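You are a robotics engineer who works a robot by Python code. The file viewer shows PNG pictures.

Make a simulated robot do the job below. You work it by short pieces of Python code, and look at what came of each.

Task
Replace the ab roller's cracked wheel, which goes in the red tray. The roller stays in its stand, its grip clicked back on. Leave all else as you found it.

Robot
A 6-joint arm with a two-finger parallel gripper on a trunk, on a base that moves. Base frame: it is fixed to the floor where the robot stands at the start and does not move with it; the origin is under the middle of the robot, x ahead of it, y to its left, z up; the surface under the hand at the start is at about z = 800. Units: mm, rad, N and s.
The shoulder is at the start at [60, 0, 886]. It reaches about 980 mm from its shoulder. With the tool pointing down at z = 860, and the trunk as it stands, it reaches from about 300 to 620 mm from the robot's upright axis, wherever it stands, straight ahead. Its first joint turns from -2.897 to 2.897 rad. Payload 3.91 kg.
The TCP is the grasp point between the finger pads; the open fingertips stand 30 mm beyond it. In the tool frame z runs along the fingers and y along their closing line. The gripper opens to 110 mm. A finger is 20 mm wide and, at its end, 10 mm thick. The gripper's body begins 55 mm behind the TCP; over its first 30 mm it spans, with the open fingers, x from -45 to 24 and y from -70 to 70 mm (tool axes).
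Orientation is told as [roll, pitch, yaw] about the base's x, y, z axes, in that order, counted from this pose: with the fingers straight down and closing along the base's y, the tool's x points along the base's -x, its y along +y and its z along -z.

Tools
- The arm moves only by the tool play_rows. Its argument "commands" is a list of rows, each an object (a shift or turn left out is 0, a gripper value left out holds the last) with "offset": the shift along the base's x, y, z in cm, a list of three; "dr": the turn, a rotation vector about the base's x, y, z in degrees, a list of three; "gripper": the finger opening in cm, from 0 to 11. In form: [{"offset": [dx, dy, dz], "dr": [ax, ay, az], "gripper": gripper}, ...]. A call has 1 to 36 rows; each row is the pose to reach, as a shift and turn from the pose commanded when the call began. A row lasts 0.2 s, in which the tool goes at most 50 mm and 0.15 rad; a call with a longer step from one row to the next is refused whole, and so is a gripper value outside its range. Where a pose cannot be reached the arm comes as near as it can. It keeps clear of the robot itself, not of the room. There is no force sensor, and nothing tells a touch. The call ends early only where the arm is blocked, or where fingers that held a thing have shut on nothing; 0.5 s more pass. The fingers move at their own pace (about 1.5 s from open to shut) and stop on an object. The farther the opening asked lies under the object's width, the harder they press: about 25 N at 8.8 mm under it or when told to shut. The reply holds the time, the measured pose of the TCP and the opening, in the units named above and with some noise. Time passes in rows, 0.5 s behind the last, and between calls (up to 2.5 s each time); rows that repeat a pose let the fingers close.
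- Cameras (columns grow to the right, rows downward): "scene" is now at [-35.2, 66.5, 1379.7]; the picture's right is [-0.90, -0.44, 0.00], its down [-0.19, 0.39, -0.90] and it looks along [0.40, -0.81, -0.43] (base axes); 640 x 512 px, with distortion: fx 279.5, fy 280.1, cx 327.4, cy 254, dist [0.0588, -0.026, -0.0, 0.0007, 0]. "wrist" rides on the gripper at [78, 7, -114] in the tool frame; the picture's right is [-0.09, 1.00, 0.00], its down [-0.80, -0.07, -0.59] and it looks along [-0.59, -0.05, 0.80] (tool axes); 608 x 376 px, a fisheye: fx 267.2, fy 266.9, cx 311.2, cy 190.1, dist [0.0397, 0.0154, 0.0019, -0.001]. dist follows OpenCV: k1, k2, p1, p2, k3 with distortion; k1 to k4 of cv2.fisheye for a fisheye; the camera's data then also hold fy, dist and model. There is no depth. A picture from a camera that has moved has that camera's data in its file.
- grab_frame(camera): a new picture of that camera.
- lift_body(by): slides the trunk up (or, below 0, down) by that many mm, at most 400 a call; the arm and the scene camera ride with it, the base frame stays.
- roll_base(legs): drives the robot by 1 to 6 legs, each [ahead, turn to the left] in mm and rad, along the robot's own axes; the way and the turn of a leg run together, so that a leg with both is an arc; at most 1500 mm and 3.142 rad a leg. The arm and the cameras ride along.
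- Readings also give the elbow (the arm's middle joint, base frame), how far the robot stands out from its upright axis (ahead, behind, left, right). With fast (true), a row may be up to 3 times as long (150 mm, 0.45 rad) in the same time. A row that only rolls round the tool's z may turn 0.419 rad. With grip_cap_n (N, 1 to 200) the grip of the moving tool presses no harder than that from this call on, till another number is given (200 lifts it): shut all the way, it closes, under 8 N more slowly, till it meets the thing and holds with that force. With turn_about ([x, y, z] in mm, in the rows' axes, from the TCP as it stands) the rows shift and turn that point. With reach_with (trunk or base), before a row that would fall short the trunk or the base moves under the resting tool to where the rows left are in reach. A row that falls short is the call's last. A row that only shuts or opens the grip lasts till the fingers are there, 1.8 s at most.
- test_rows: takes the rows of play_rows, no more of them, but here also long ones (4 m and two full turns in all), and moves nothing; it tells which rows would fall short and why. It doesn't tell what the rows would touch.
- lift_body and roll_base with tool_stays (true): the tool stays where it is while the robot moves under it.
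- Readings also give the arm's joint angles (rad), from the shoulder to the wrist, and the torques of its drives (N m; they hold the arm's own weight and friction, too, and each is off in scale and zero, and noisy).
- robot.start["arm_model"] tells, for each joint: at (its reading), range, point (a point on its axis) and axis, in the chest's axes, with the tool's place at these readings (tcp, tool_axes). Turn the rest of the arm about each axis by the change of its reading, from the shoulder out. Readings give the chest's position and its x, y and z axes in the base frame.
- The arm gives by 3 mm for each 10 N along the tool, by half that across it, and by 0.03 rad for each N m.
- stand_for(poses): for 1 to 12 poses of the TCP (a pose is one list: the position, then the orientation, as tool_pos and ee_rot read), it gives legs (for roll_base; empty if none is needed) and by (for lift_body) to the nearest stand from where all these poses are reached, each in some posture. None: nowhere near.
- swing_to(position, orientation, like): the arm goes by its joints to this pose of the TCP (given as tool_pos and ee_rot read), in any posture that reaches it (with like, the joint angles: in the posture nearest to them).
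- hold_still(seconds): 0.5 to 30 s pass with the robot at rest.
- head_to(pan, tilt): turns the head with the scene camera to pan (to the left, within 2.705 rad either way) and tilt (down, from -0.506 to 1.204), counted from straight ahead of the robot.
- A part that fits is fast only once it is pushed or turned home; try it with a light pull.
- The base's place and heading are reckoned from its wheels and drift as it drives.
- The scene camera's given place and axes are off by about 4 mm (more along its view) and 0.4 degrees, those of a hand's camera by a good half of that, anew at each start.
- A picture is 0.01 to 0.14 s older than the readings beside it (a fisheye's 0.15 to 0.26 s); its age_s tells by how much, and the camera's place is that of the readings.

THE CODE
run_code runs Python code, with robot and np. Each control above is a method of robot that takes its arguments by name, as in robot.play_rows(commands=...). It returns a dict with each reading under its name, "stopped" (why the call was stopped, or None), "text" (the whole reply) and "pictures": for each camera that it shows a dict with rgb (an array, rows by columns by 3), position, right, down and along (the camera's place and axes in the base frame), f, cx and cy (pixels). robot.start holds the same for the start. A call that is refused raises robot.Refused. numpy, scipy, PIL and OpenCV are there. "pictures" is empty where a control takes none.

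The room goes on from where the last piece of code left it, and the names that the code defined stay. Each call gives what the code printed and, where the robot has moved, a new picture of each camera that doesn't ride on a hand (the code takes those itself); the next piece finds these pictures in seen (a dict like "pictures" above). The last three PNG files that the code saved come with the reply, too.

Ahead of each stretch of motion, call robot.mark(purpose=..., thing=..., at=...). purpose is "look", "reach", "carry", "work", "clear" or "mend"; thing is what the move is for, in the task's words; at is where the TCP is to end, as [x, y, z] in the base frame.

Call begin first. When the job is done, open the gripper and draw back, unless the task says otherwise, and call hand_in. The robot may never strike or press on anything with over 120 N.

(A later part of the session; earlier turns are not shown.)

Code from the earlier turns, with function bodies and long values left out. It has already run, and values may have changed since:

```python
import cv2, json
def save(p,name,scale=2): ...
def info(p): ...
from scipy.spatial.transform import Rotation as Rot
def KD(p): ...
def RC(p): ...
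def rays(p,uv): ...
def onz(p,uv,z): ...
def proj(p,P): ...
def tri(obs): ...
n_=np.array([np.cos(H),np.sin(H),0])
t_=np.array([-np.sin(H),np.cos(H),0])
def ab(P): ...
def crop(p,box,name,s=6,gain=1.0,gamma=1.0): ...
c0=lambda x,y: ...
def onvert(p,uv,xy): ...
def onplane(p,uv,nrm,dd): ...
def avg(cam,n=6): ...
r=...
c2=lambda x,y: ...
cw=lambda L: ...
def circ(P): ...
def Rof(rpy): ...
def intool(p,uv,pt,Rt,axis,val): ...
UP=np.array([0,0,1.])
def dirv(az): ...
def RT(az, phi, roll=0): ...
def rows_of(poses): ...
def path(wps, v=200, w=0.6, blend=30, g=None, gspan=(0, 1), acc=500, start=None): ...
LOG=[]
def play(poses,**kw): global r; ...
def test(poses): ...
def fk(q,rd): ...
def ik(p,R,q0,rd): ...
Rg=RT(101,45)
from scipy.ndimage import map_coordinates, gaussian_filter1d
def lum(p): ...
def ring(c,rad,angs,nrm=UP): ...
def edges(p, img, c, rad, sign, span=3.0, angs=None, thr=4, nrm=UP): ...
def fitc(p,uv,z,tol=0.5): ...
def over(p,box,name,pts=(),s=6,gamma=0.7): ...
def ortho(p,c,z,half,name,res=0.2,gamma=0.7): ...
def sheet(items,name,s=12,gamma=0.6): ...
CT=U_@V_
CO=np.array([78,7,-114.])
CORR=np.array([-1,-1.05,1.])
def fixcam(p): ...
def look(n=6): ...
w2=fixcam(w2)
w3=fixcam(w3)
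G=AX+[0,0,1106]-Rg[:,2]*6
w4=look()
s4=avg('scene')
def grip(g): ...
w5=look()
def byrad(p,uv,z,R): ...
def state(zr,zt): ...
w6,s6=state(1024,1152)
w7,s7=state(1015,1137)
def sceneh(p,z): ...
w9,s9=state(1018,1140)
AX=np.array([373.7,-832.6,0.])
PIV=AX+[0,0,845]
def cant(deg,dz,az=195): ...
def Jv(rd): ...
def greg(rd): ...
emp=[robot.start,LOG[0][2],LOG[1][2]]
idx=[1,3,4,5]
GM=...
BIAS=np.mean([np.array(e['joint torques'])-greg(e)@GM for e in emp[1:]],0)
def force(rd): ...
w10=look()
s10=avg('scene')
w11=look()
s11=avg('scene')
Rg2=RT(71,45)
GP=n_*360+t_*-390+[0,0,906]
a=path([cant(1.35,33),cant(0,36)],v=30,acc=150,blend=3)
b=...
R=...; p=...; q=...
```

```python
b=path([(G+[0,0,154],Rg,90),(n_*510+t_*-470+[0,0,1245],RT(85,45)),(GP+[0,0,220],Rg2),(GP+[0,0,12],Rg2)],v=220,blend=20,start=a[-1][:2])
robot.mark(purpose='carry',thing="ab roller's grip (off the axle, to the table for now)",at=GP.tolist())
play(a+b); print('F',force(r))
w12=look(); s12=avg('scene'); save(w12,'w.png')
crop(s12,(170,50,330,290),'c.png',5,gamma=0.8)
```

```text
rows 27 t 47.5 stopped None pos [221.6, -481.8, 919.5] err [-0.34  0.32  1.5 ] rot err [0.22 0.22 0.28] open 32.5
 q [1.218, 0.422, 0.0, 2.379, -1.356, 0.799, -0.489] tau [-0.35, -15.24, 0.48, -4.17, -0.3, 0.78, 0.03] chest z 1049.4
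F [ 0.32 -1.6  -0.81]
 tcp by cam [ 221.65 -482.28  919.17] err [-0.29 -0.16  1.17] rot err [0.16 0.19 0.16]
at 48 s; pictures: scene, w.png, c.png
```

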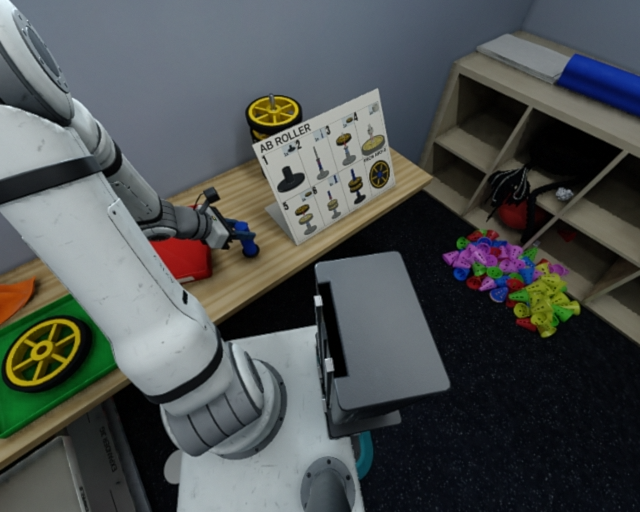

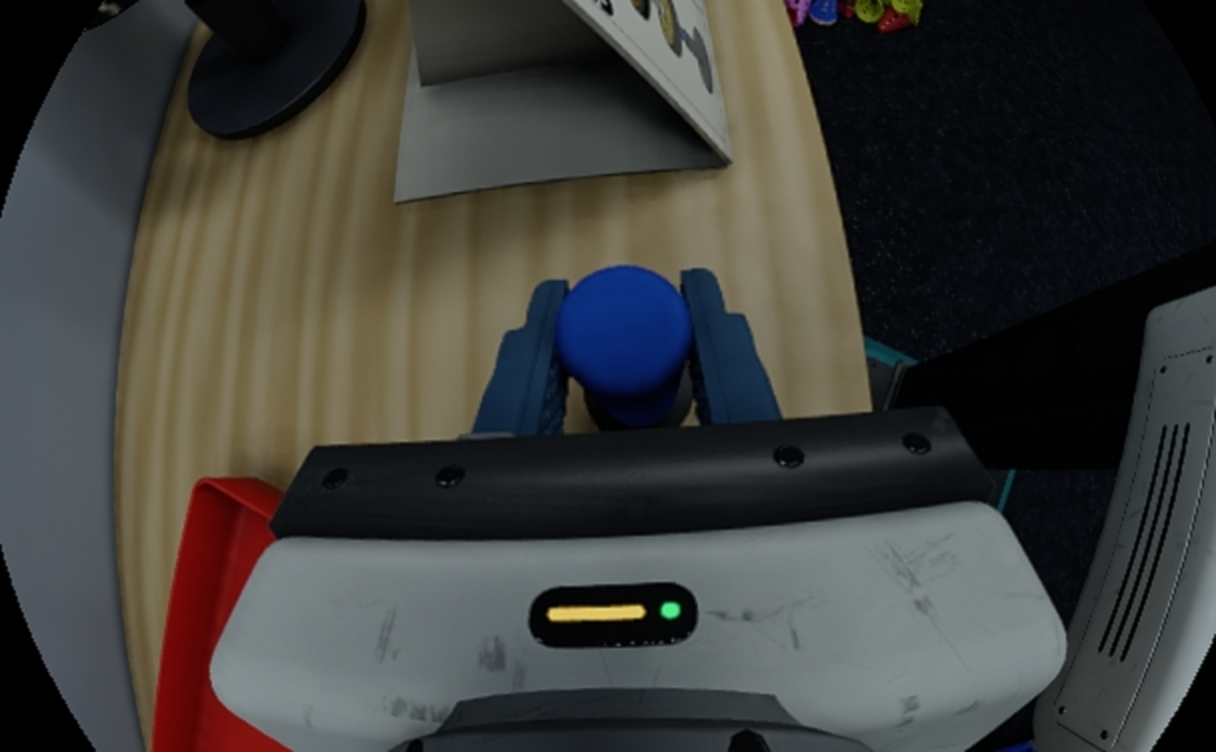

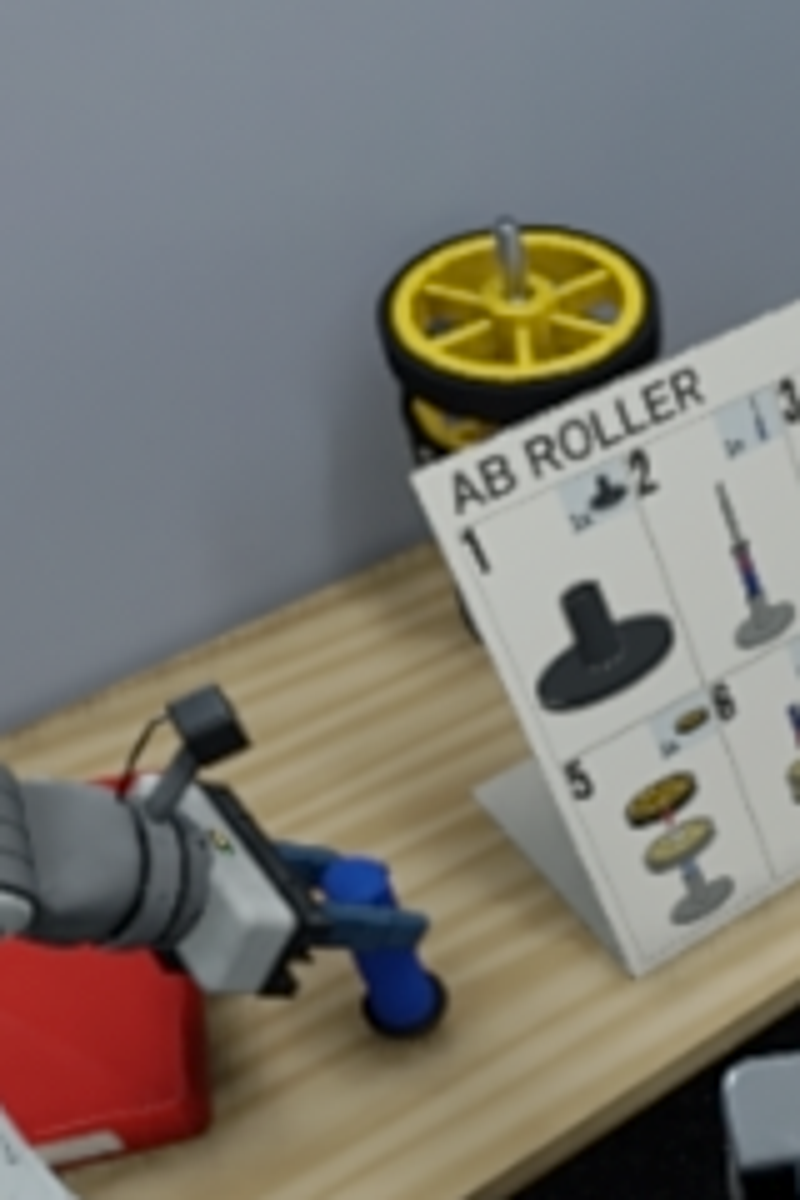

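```python
print(tri([(w12,(394/2-0.5,203/2-0.5)),(w2,(163/2-0.5,138/2-0.5))]))
print('red corner',tri([(w12,(200/2-0.5,481/2-0.5)),(w2,(267/2-0.5,245/2-0.5))]))
print('axle top',onvert(s12,[(170+506/5-0.5,50+224/5-0.5)],(369.4,-828.4)),sceneh(s12,1018))
F0=force(r)
robot.mark(purpose='carry',thing="ab roller's grip (stand it on the table)",at=GP.tolist())
play(path([(GP-[0,0,1],Rg2)],v=25,acc=100)); print('F',force(r)-F0)
w13=look(); s13=avg('scene'); sheet([(s12,(200,190,280,270)),(s13,(200,190,280,270))],'c.png',s=8,gamma=0.8)
```

```text
(array([ 308.47, -648.05,  792.66]), [0.3, 0.3])
red corner (array([ 442.58, -524.6 ,  839.1 ]), [3.1, 3.1])
axle top [[ 369.96 -827.85 1062.91]] [ 370.17 -827.64 1017.84]
rows 4 t 48.6 stopped None pos [221.1, -483.3, 905.5] err [-0.84 -1.18  0.5 ] rot err [0.22 0.22 0.28] open 32.5
 q [1.218, 0.461, 0.0, 2.377, -1.391, 0.792, -0.436] tau [-0.08, -16.36, 0.31, -3.59, -0.26, 0.78, 0.05] chest z 1049.4
F [-0.49  0.4   0.93]
 tcp by cam [ 223.73 -482.38  906.09] err [ 1.79 -0.25  1.09] rot err [0.12 0.32 0.15]
at 49 s; pictures: scene, c.png
```

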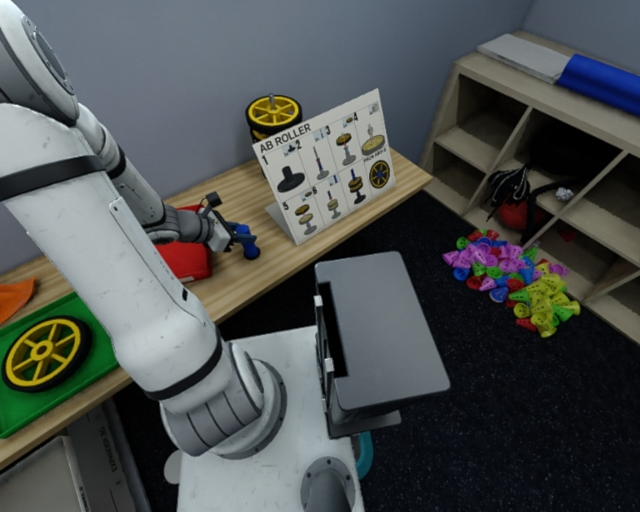

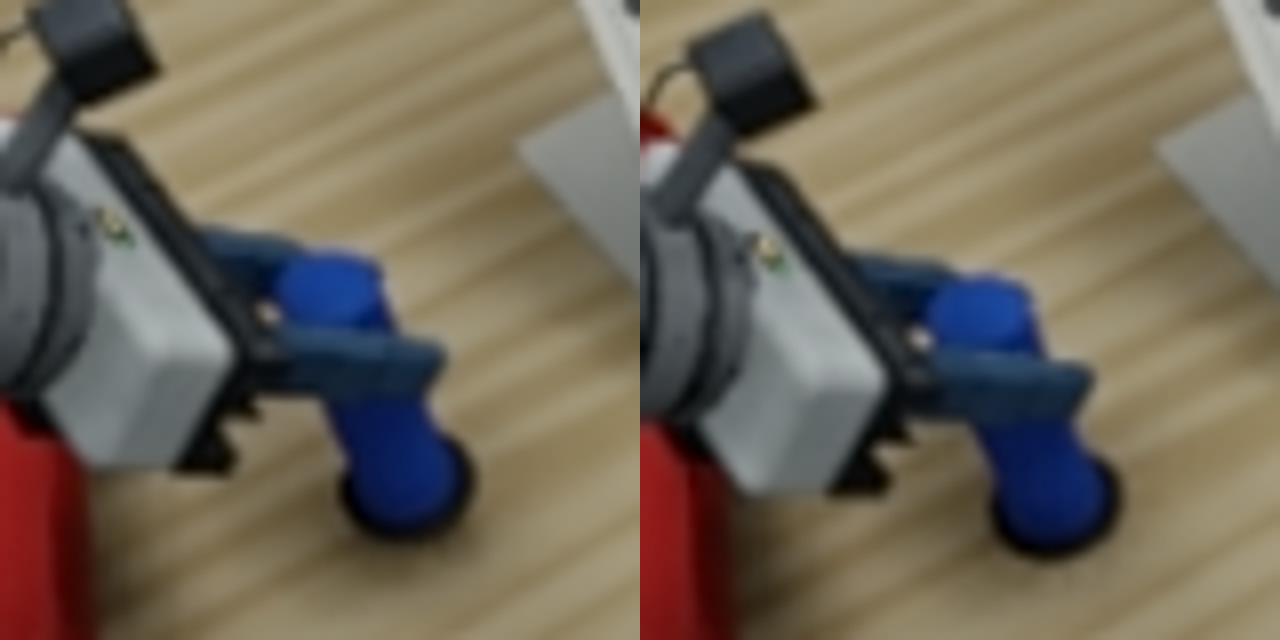

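```python
play(path([(GP-[0,0,4],Rg2)],v=15,acc=100)); print('F',force(r)-F0)
w14=look()
```

```text
rows 2 t 49.4 stopped None pos [221.6, -482.9, 901.8] err [-0.34 -0.78 -0.2 ] rot err [0.25 0.3  0.2 ] open 32.5
 q [1.216, 0.469, 0.0, 2.375, -1.398, 0.791, -0.426] tau [-0.69, -16.19, 0.34, -4.07, -0.15, 0.86, 0.04] chest z 1049.5
F [0.23 0.85 0.93]
 tcp by cam [ 223.31 -482.28  903.09] err [ 1.37 -0.15  1.09] rot err [0.12 0.27 0.27]
at 49 s; pictures: scene
```

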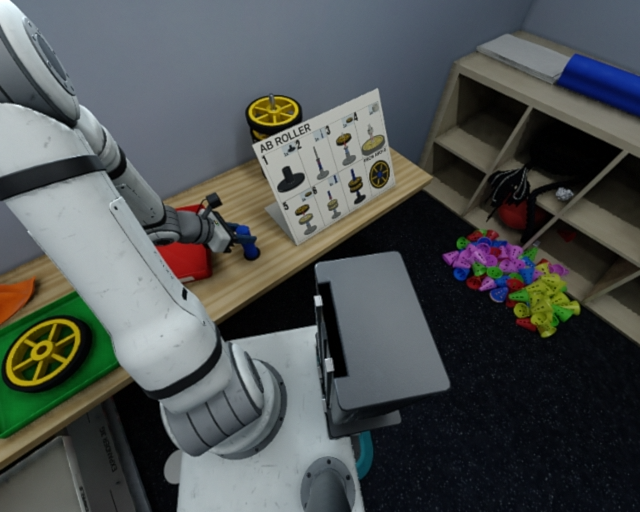

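```python
F0=force(r)
play(path([(GP-[0,0,8.5],Rg2)],v=15,acc=100)); print('F',force(r)-F0)
w15=look()
for l in LOG: print(l[0],fk(l[2]['joint angles'],l[2])[0]-l[0],np.array(l[2]['tool_pos'])-l[0])
```

```text
rows 3 t 50.3 stopped None pos [221.3, -482.5, 901.7] err [-0.64 -0.38  4.2 ] rot err [0.03 0.03 0.18] open 32.5
 q [1.215, 0.473, 0.0, 2.377, -1.407, 0.791, -0.412] tau [-1.19, -10.03, 0.56, -2.02, 0.35, -1.33, 0.04] chest z 1051.3
F [  1.27  -0.2  -16.4 ]
 tcp by cam [ 223.64 -482.09  902.58] err [1.7  0.04 5.08] rot err [-0.1  -0.02  0.13]
[ 357.68 -764.06 1182.18] [0.93 1.31 0.58] [2.22 0.26 1.42]
[ 372.75 -826.65 1110.24] [-0.5   0.14 -0.77] [-0.95 -0.95 -0.14]
[ 372.75 -826.65 1135.24] [-0.55  0.58 -0.19] [-0.85 -0.75  0.56]
[ 372.75 -826.65 1143.24] [-0.86  0.62 -0.45] [-0.15 -0.45  1.06]
[ 372.75 -826.65 1125.24] [-0.65  0.65  2.16] [-1.25 -0.15  1.56]
[ 372.75 -826.65 1120.74] [-1.77  2.15  5.54] [-0.95  0.15  5.76]
[ 372.75 -826.65 1133.24] [-1.15 -1.77  0.09] [-1.35 -1.15 -0.94]
[ 363.22 -829.21 1127.59] [ 0.24 -0.33  0.69] [ 0.48 -0.69  0.71]
[ 359.31 -830.25 1139.94] [ 0.24 -0.25  2.67] [-0.41  0.65  2.86]
[ 221.94 -482.12  918.  ] [-1.24 -0.75 -0.47] [-0.34  0.32  1.5 ]
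[ 221.94 -482.12  905.  ] [-0.51 -1.3  -1.19] [-0.84 -1.18  0.5 ]
[ 221.94 -482.12  902.  ] [ 0.82 -0.98 -0.54] [-0.34 -0.78 -0.2 ]
[ 221.94 -482.12  897.5 ] [-1.48 -0.32  4.65] [-0.64 -0.38  4.2 ]
at 50 s; pictures: scene
```

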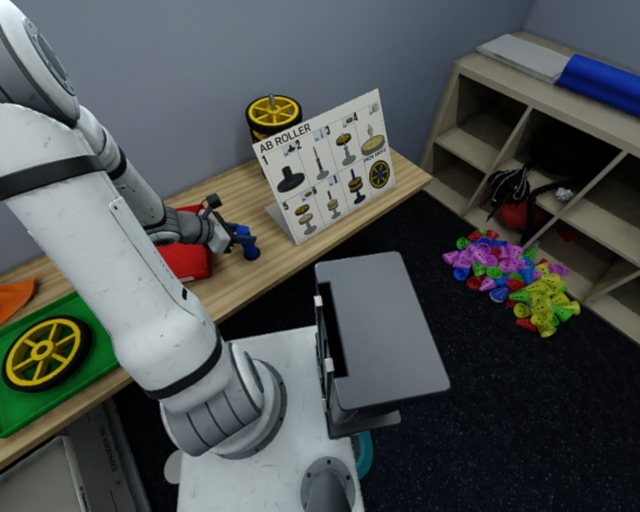

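```python
def cmdcam(p,rot='meas'):
    q=dict(p); R=p['tR'] if rot=='meas' else p['cR']; q['position']=p['cp']+R@(CO+CORR); M=CT@R.T; q['right'],q['down'],q['along']=M; q['tp']=p['cp'].copy(); q['tR']=R; return q
def orthoarr(p,c,z,half,res=1.0):
    g=np.arange(-half,half,res); X,Y=np.meshgrid(c[0]+g,c[1]+g); uv=proj(p,np.c_[X.ravel(),Y.ravel(),np.full(X.size,z)]).reshape(*X.shape,2).astype(np.float32)
    return cv2.remap(lum(p).astype(np.float32),uv[...,0],uv[...,1],cv2.INTER_CUBIC)
def shift(pa,pb,c,z,half):
    A=orthoarr(pa,c,z,half);B=orthoarr(pb,c,z,half); W=np.eye(2,3,dtype=np.float32)
    cc,W=cv2.findTransformECC(A,B,W,cv2.MOTION_TRANSLATION,(3,200,1e-6),None,3); return W[:,2]
c=onz(w4,[(351,21)],796)[0]
for p in (w5,w6,w7,w9): print(shift(w4,p,c,796,30),shift(cmdcam(w4),cmdcam(p),c,796,30),shift(cmdcam(w4,'c'),cmdcam(p,'c'),c,796,30))
c=onz(w12,[(197,101)],796)[0]
for p in (w13,w14): print(shift(w12,p,c,796,40),shift(cmdcam(w12),cmdcam(p),c,796,40),shift(cmdcam(w12,'c'),cmdcam(p,'c'),c,796,40))
```

```text
[-0.04 -2.87] [-0.86 -0.74] [-0.49 -1.06]
[-1.75 -0.04] [-1.67 -0.16] [-0.86 -1.31]
[-0.41 -1.42] [-0.92  1.32] [-0.    0.77]
[-0.38 -4.99] [-0.65 -2.22] [-0.81 -2.45]
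[0.31 1.14] [-1.72  1.22] [-1.45  1.3 ]
[1.85 0.33] [0.19 0.32] [0.01 0.3 ]
at 50 s; pictures: none, as the robot has not moved
```

```python
GP=GP-[0,0,4.3]; ZT=796.
robot.mark(purpose='clear',thing="ab roller's grip",at=(GP-Rg2[:,2]*55).tolist())
play([(GP,Rg2,None),(GP,Rg2,56)])
w16=look()
Rw=RT(71,25)
e=edges(w16,w16['flt'][...,2]-w16['flt'][...,1],GP-dirv(71)*5.8+[0,0,10.6],16.3,-1,5); f=fitc(w16,e,912); c=byrad(w16,f[2],912,16.3); GRIP_IN=(c-w16['tp'])@w16['tR']; print('grip top',c,'in tool',GRIP_IN)
if r['opening']>50:
    WG=AX+dirv(71)*47+[0,0,1022.5]
    robot.mark(purpose='reach',thing="upper (good) wheel",at=WG.tolist())
    a=path([(GP-Rg2[:,2]*70,Rg2,130),(n_*570+t_*-420+[0,0,1100],RT(71,32)),(WG+t_*25+[0,0,80],Rw),(WG+[0,0,50],Rw)],v=220,blend=25)
    a=[(p,R,20 if i>=6 else None) for i,(p,R,g) in enumerate(a)]
    play(a); w17=look(); save(w17,'w.png')
```

```text
rows 2 t 51.1 stopped None pos [221.9, -483.4, 901.5] err [-0.04 -1.28 -0.2 ] rot err [0.03 0.03 0.29] open 56.0
 q [1.216, 0.471, 0.0, 2.377, -1.405, 0.791, -0.415] tau [-0.62, -15.55, 0.52, -3.65, -0.23, 0.88, 0.06] chest z 1050.6
 tcp by cam [ 223.79 -482.36  901.76] err [ 1.85 -0.24  0.06] rot err [-0.04  0.02  0.24]
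grip top [ 221.87 -487.66  912.53] in tool [11.61  0.11 -3.62]
rows 16 t 54.8 stopped None pos [387.7, -789.7, 1072.5] err [-1.3  -1.54  0.  ] rot err [ 0.22 -0.13  0.13] open 19.9
 q [1.597, 0.866, 0.0, 0.867, -0.401, 1.215, -1.974] tau [-0.77, -28.67, 0.26, -8.46, -0.5, -0.31, 0.08] chest z 1050.7
 tcp by cam [ 388.35 -789.49 1072.55] err [-0.65 -1.33  0.05] rot err [0.12 0.02 0.13]
at 55 s; pictures: scene, w.png
```

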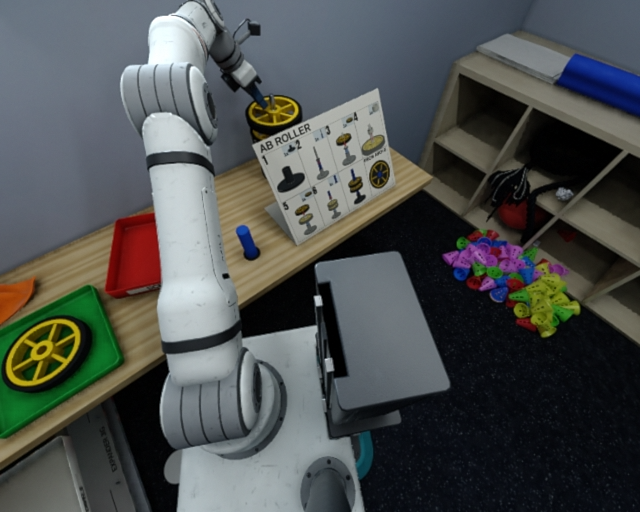

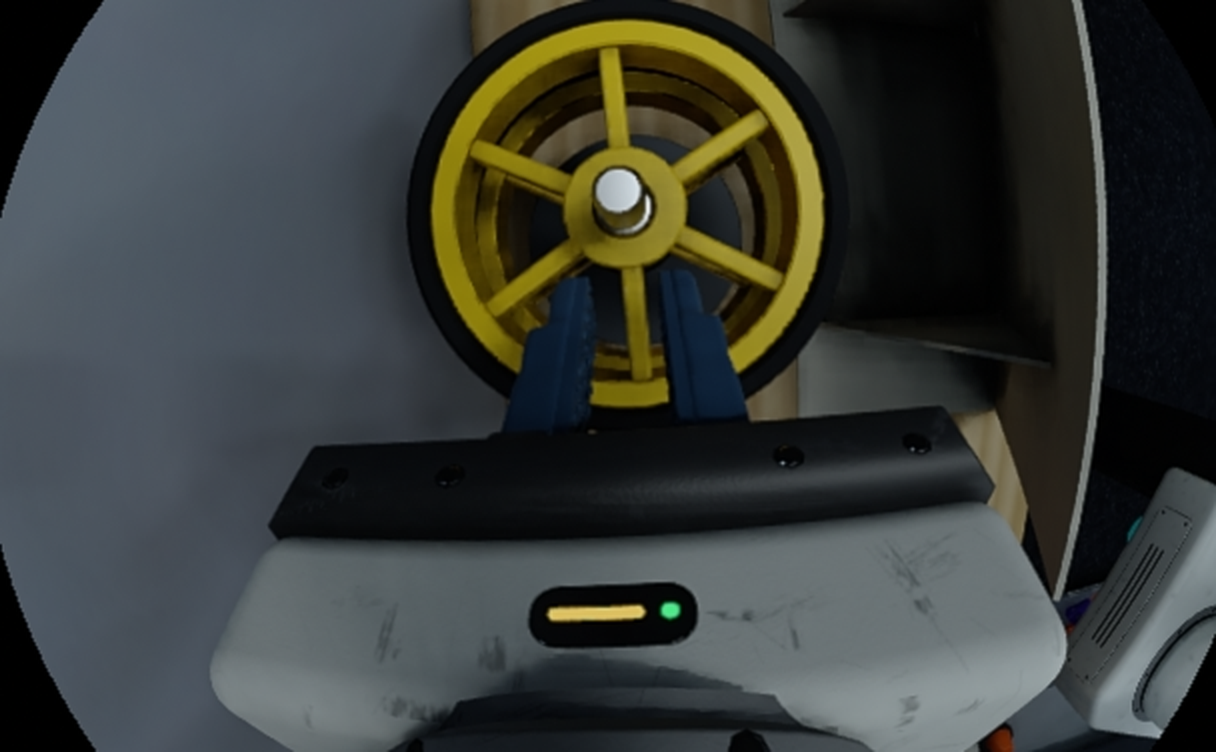

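```python
RR_=73.4
def yel(p): return (p['flt'][...,0]+p['flt'][...,1])/2-p['flt'][...,2]
def spokes(p,c,z,a0=None,rs=(30,36,42,48,54),ks=range(6),nrm=UP):
    img=lum(p); c=np.r_[c[:2],z]
    if a0 is None:
        an=np.arange(0,360,0.5); v=sum(map_coordinates(yel(p),proj(p,ring(c,rr,an))[:,::-1].T,order=1) for rr in rs); v=gaussian_filter1d(v.reshape(6,120).sum(0),6,mode='wrap'); a0=v.argmax()*0.5
    out=[]
    for k in ks:
        d=dirv(a0+60*k); nn=np.cross(UP,d); s=np.arange(-8,8,0.05); L=[]
        for rr in rs:
            v=np.mean([map_coordinates(img,proj(p,c+d*(rr+j)+s[:,None]*nn)[:,::-1].T,order=1) for j in(-2,-1,0,1,2)],0); g=gaussian_filter1d(v,6,order=1)
            m1=(s>-6)&(s<-1.5); m2=(s>1.5)&(s<6); lo=s[m1][g[m1].argmax()]; hi=s[m2][g[m2].argmin()]; L.append((np.degrees((lo+hi)/2/rr),hi-lo))
        out.append(np.median(L,0))
    out=np.array(out); return a0+out[:,0],out[:,1]
def wheel(p,c,name='c.png',span=5):
    c=np.array(c,float)
    for sp in (span,2):
        e=edges(p,lum(p),c,RR_,-1,sp); f=fitc(p,e,c[2]); c=byrad(p,f[2],c[2],RR_)
    print('rim',c,len(f[2]),f[3]); pts=[f[2]]
    sp=spokes(p,c,c[2]-3); print('spokes',sp)
    for nm,rad,sg in(('hub',22,-1),('bore',10.8,1)):
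        try:
            e=edges(p,lum(p),c+[0,0,5],rad,sg,2.5); g=fitc(p,e,c[2]+5,0.25); print(nm,g[0],g[1],len(g[2]),g[3]); pts.append(g[2])
        except Exception as ex: print(nm,ex)
    u=proj(p,c)[0]; over(p,(int(u[0])-110,max(0,int(u[1])-100),int(u[0])+110,int(u[1])+100),name,pts,s=6)
    return c,float(np.median(sp[0])),pts
c17,a17,pts17=wheel(w17,AX+[0,0,1015])
e=edges(w17,w17['flt'][...,2],onz(w17,[(309,94.5)],1060)[0],6.3,-1,3); f=fitc(w17,e,1060,0.2); print('axle top',f[0],f[1],len(f[2])); ax17=f[2]
print(w17['position'])
```

```text
rim [ 372.52 -832.33 1012.07] 106 0.13
spokes (array([12.18, 12.47, 12.42, 12.11, 12.3 , 12.3 ]), array([7.25, 7.55, 7.2 , 7.3 , 7.5 , 7.2 ]))
hub [ 372.6  -832.33] 21.84 67 0.1
bore [ 372.81 -832.5 ] 11.45 82 0.07
axle top [ 373.   -831.99] 6.01 120
[ 375.65 -808.68 1207.47]
at 55 s; pictures: c.png
```

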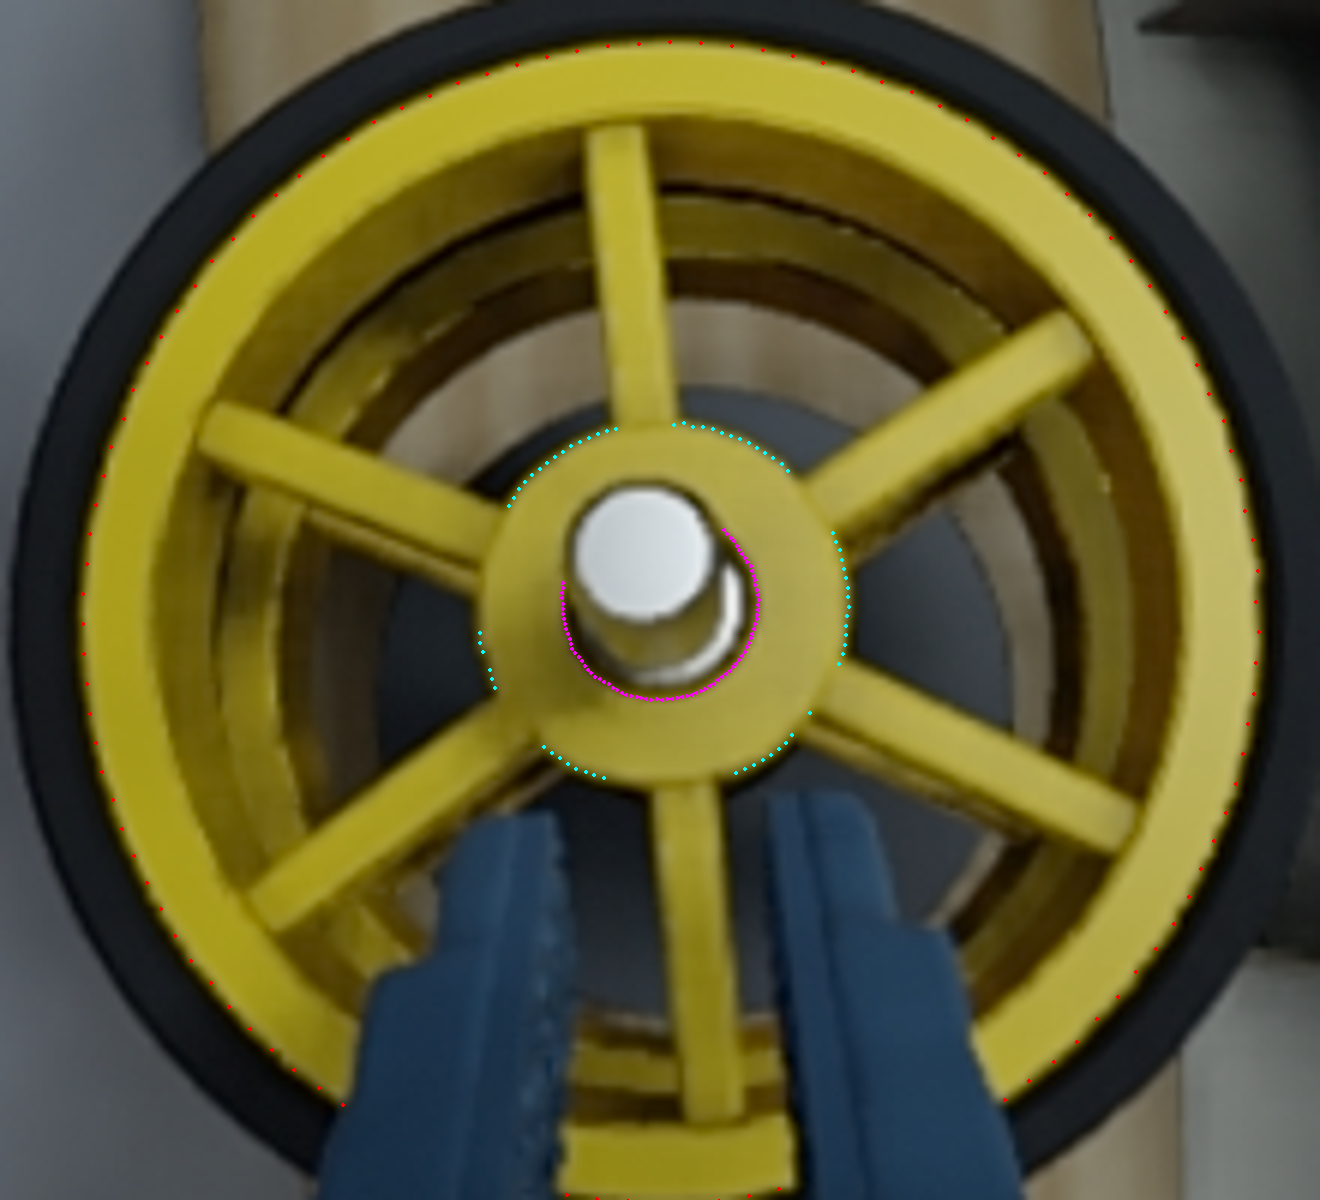

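```python
def tocmd(p,P): return np.array(P,float)+p['cp']-p['tp']
AZ=a17+60; Rw=RT(AZ-0.1,25)
WG=tocmd(w17,c17+dirv(AZ)*47+[0,0,8.5])
robot.mark(purpose='reach',thing="upper (good) wheel",at=WG.tolist())
play(path([(WG+[0,0,30],Rw),(WG,Rw)],v=70,acc=200,blend=8))
w18=look(); c18,a18,pts18=wheel(w18,c17)
def rel(p,P,az):
    d=np.array(P)-p['tp']; return np.array([-d@dirv(az),d@dirv(az+90),d[2]])
print('wheel centre from tcp (ahead, side, up)',rel(w18,c18,AZ))
```

```text
rows 6 t 56.4 stopped None pos [387.7, -787.0, 1020.7] err [ 0.24 -0.77  0.18] rot err [ 0.   -0.06 -0.04] open 19.9
 q [1.595, 0.876, 0.0, 0.986, -0.422, 1.089, -1.934] tau [0.28, -28.58, 0.33, -8.35, -0.4, -0.29, -0.01] chest z 1050.6
 tcp by cam [ 387.72 -787.33 1020.21] err [ 0.25 -1.09 -0.31] rot err [ 0.09  0.15 -0.1 ]
rim [ 373.69 -831.48 1011.7 ] 75 0.11
spokes (array([12.6 , 12.14, 12.21, 12.23, 12.34, 12.62]), array([7.35, 6.45, 7.25, 7.3 , 7.7 , 7.25]))
hub [ 373.88 -831.24] 21.77 75 0.11
bore [ 374.06 -831.65] 11.47 73 0.07
wheel centre from tcp (ahead, side, up) [46.33 -0.06 -8.51]
at 56 s; pictures: scene, c.png
```

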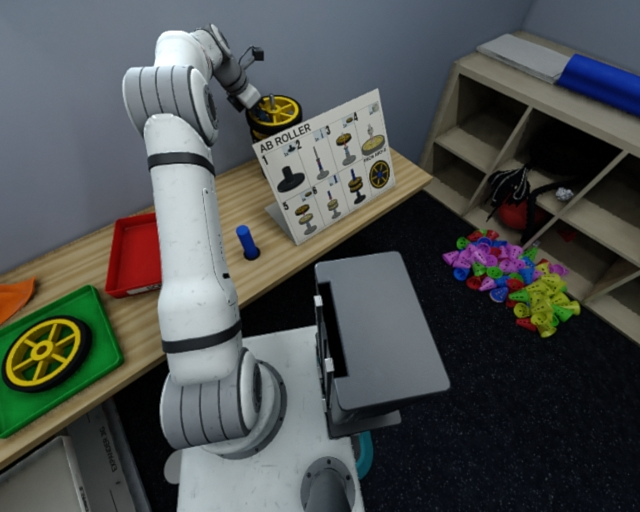

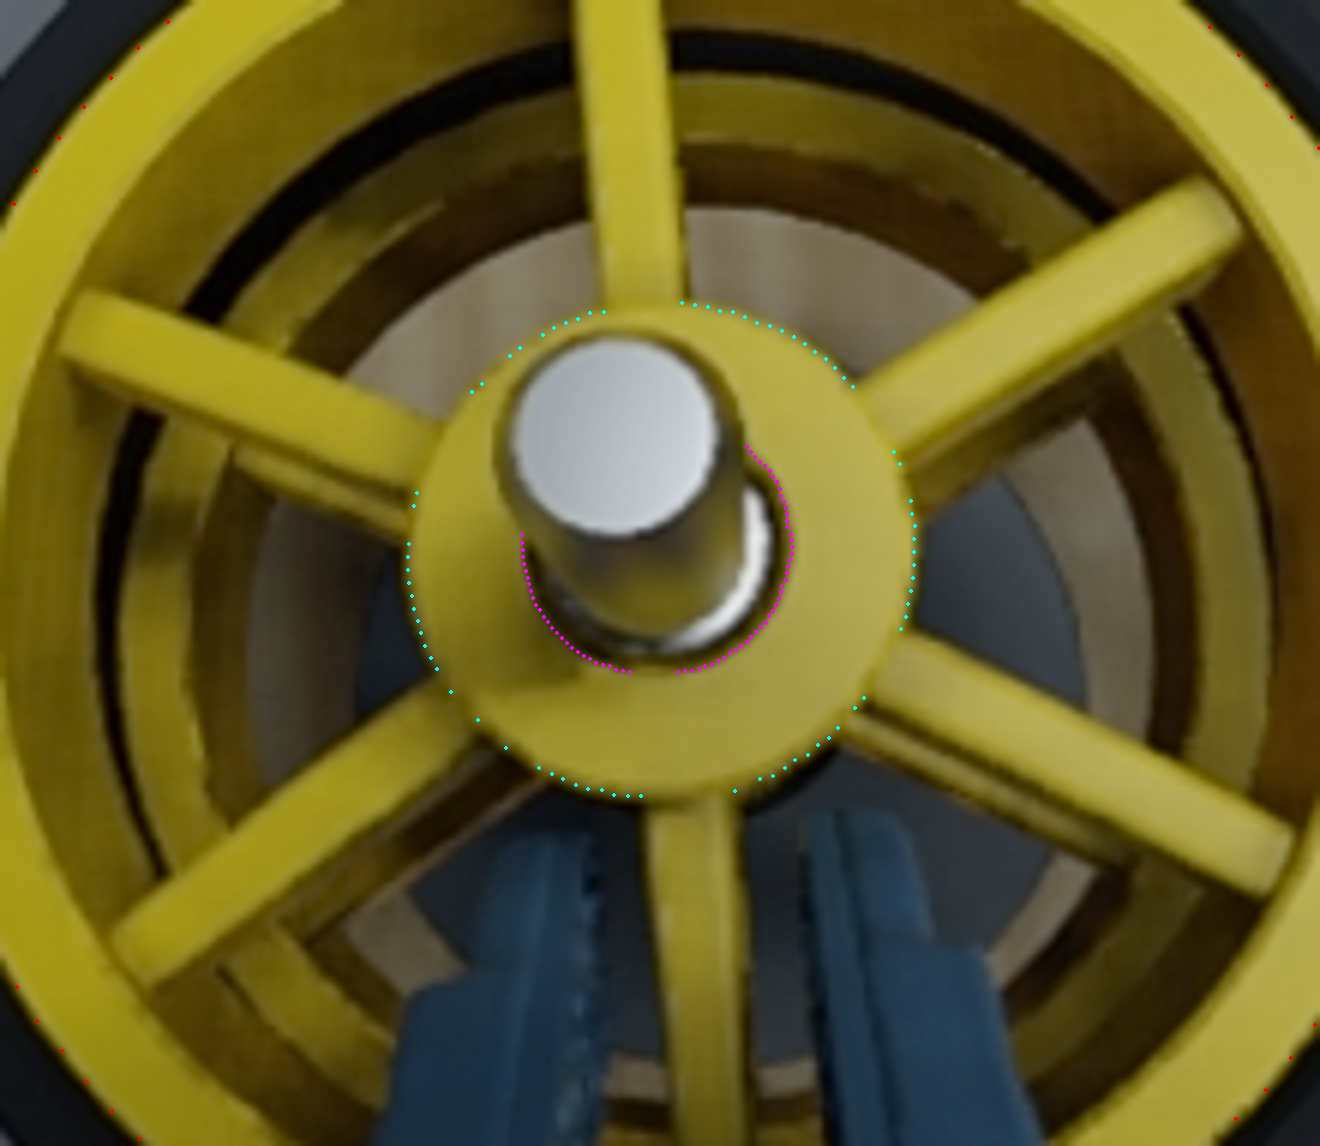

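```python
F0=force(r)
robot.mark(purpose='carry',thing="upper (good) wheel (lift it off the axle)",at=(WG+[0,0,105]).tolist())
play(grip(0))
if r['opening']>9.5: play(grip(0))
if 3<r['opening']<9.5:
    play(path([(WG+[0,0,25],Rw)],v=45,acc=120)); print('F',force(r)-F0)
    w19=look(); c19,a19,pts19=wheel(w19,c18+[0,0,25]); print('in hand',rel(w19,c19,AZ))
```

```text
rows 1 t 57.2 stopped None pos [387.3, -787.3, 1020.2] err [-0.16 -1.07 -0.32] rot err [ 0.   -0.06 -0.04] open 7.7
 q [1.597, 0.878, 0.0, 0.988, -0.422, 1.087, -1.934] tau [-0.09, -28.45, 0.15, -8.55, -0.35, -0.17, 0.0] chest z 1050.6
rows 5 t 58.5 stopped None pos [386.4, -787.4, 1046.4] err [-1.06 -1.17  0.88] rot err [ 0.22 -0.13 -0.04] open 7.6
 q [1.599, 0.864, 0.0, 0.944, -0.408, 1.141, -1.962] tau [-0.09, -29.88, 0.29, -9.52, -0.54, -0.25, -0.02] chest z 1050.6
F [0.18 0.44 2.12]
 tcp by cam [ 387.35 -786.52 1046.59] err [-0.11 -0.29  1.07] rot err [ 0.26  0.06 -0.14]
rim [ 373.15 -830.32 1038.92] 77 0.11
spokes (array([12.14, 11.59, 12.14, 11.86, 12.  , 12.24]), array([7.4 , 6.45, 7.25, 7.4 , 7.7 , 7.3 ]))
hub [ 373.   -830.26] 21.51 63 0.11
bore [ 373.38 -830.61] 11.48 111 0.1
in hand [46.04  0.21 -7.68]
at 59 s; pictures: scene, c.png
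```

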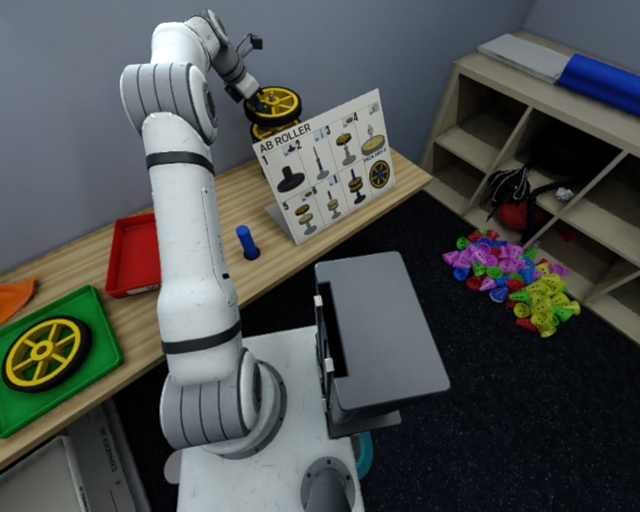

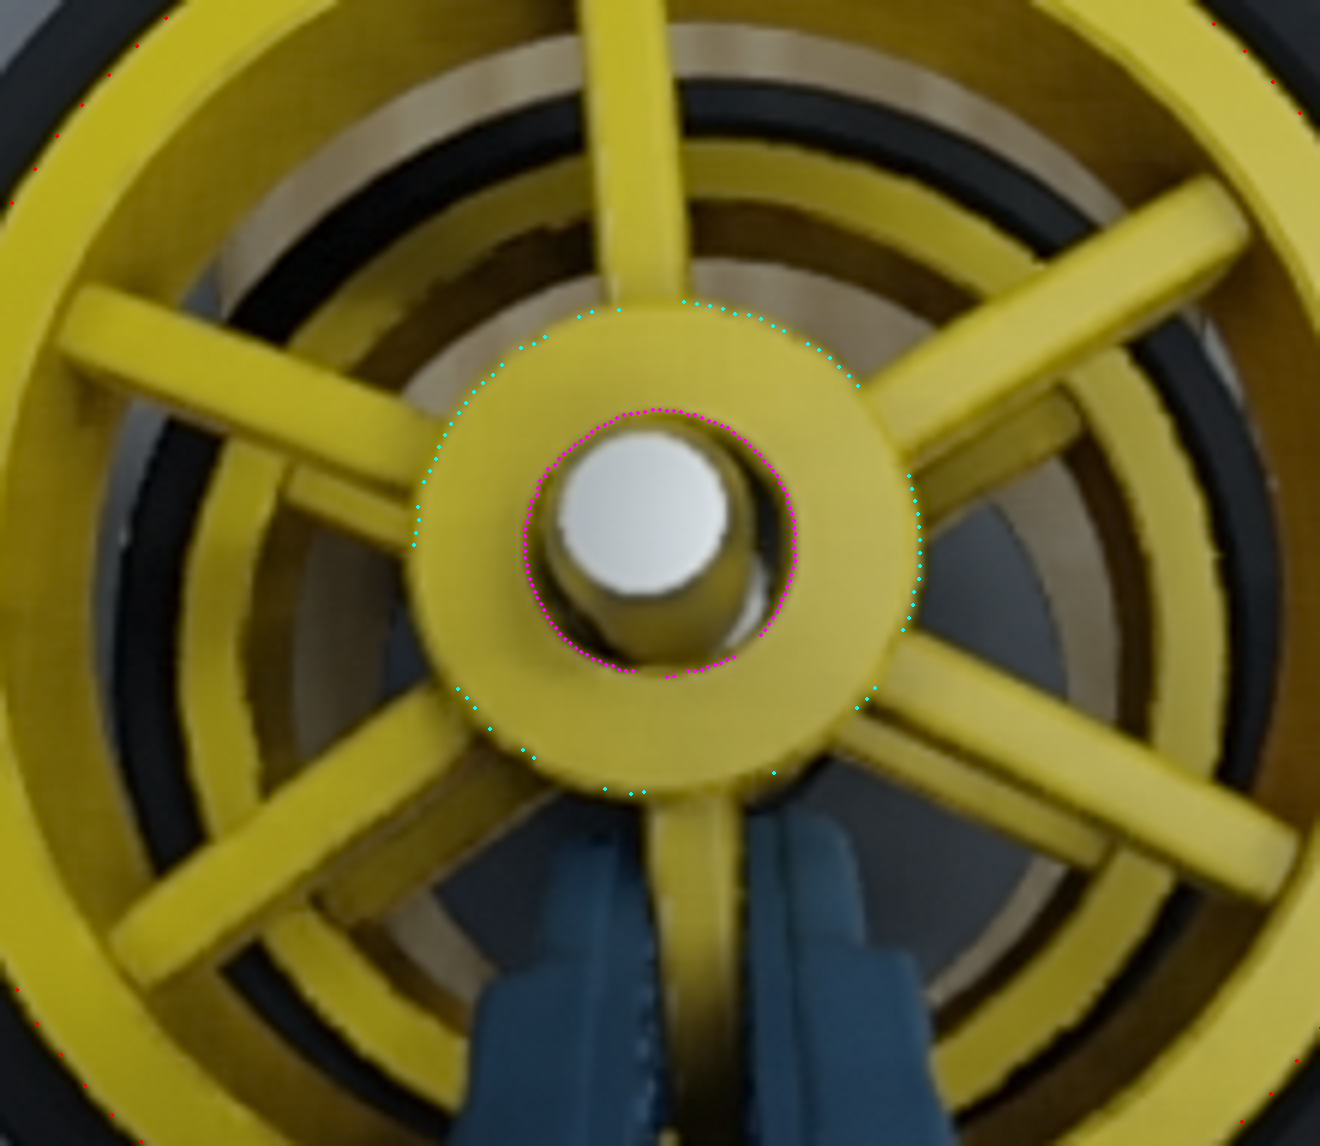

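```python
def prof(p,c,z,az):
    rs=np.arange(28,90,0.1); v=np.mean([map_coordinates(lum(p),proj(p,np.r_[c[:2],z]+rs[:,None]*dirv(az+j))[:,::-1].T,order=1) for j in (-3,0,3)],0); g=gaussian_filter1d(v,3,order=1)*10
    from scipy.signal import find_peaks
    k=find_peaks(np.abs(g),height=4)[0]; out=[]
    for i in k:
        P=np.r_[c[:2],z]+rs[i]*dirv(az); o=p['position']; d=P-o; zz=[]
        for R in (62.3,73.4):
            A=d[:2]@d[:2];B=2*d[:2]@(o[:2]-c[:2]);C=((o[:2]-c[:2])**2).sum()-R*R; zz.append(round((o+d*(-B+np.sqrt(B*B-4*A*C))/(2*A))[2],1))
        out.append((round(rs[i],1),round(g[i]),*zz))
    return np.array(out)
for az in (AZ+180+25,AZ+180-25,AZ+90): print(prof(w18,c18,c18[2],az))
for p,uv in((w18,None),(w19,None)):
    e=edges(p,p['flt'][...,2],[373.8,-831.3,1058],6,-1,5); f=fitc(p,e,1058,0.2); print([ (z,fitc(p,f[2],z,0.2)[:2]) for z in (1055,1060)])
print([ (z,fitc(w17,ax17,z,0.2)[:2]) for z in (1055,1060)])
```

```text
[[  32.2  -67.   935.5  907.4]
 [  38.9    8.   958.7  933.6]
 [  45.8  -13.   978.   955.3]
 [  50.8   37.   989.8  968.6]
 [  61.9  -21.  1011.   992.6]
 [  63.2   35.  1013.2  995. ]
 [  64.3  -49.  1014.9  997. ]
 [  66.9  -59.  1018.9 1001.5]]
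[[  33.6  -58.   935.7  906.6]
 [  40.    17.   958.6  932.4]
 [  47.   -30.   978.9  955.3]
 [  51.5   30.   990.   967.8]
 [  55.9  -19.   999.6  978.6]
 [  57.1  -18.  1002.   981.3]
 [  58.5  -20.  1004.7  984.4]]
[[  34.    12.   886.9  841.7]
 [  42.1  -39.   937.2  898.4]
 [  47.4   28.   962.4  927.1]
 [  53.8  -42.   986.8  955.1]
 [  55.2   14.   991.4  960.5]
 [  63.5   49.  1014.7  987.4]
 [  64.8   50.  1017.8  991. ]
 [  73.5 -100.  1035.7 1011.9]
 [  77.2    9.  1042.  1019.3]
 [  83.9   -5.  1052.  1031.1]]
[(1055, (array([ 374.26, -832.13]), 6.23)), (1060, (array([ 374.33, -830.86]), 5.92))]
[(1055, (array([ 373.81, -831.39]), 6.42)), (1060, (array([ 373.86, -830.4 ]), 6.16))]
[(1055, (array([ 372.91, -832.78]), 6.22)), (1060, (array([ 373.  , -831.99]), 6.01))]
at 59 s; pictures: none, as the robot has not moved
```

```python
ZT=793.
WP=n_*620+t_*-478+dirv(AZ)*46+[0,0,ZT+37.5]
robot.mark(purpose='carry',thing="upper (good) wheel (to the table for now)",at=WP.tolist())
def atz(p,z): return np.r_[p[:2],z]
a=path([(WG+[0,0,118],Rw,70),(atz(WP,1125),Rw),(WP+[0,0,25],Rw),(WP,Rw,30)],v=180,blend=22,acc=400)
test(a); play(a); print('F',force(r))
w20=look(); save(w20,'w.png'); c20,a20,_=wheel(w20,w20['tp']-dirv(AZ)*46+[0,0,-8]); print('in hand',rel(w20,c20,AZ))
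```

```text
25 every row is in reach
rows 25 t 63.8 stopped None pos [455.6, -603.4, 832.4] err [-0.44 -1.1   1.9 ] rot err [ 0.15 -0.16 -0.01] open 7.7
 q [1.316, 0.941, 0.0, 1.426, -0.63, 0.768, -1.358] tau [-0.78, -26.38, 0.37, -6.09, -0.17, -0.02, 0.05] chest z 1050.7
F [ 0.39  0.47 -2.05]
 tcp by cam [ 457.18 -603.16  833.69] err [ 1.14 -0.86  3.19] rot err [-0.01  0.09 -0.11]
rim [ 443.   -647.2   826.18] 78 0.12
spokes (array([12.31, 11.92, 12.08, 11.95, 11.97, 12.27]), array([7.25, 5.6 , 7.15, 7.15, 7.75, 7.15]))
hub [ 442.99 -647.09] 21.67 72 0.13
bore [ 443.07 -647.05] 10.48 105 0.07
in hand [46.26  0.12 -7.51]
at 64 s; pictures: scene, w.png, c.png
```

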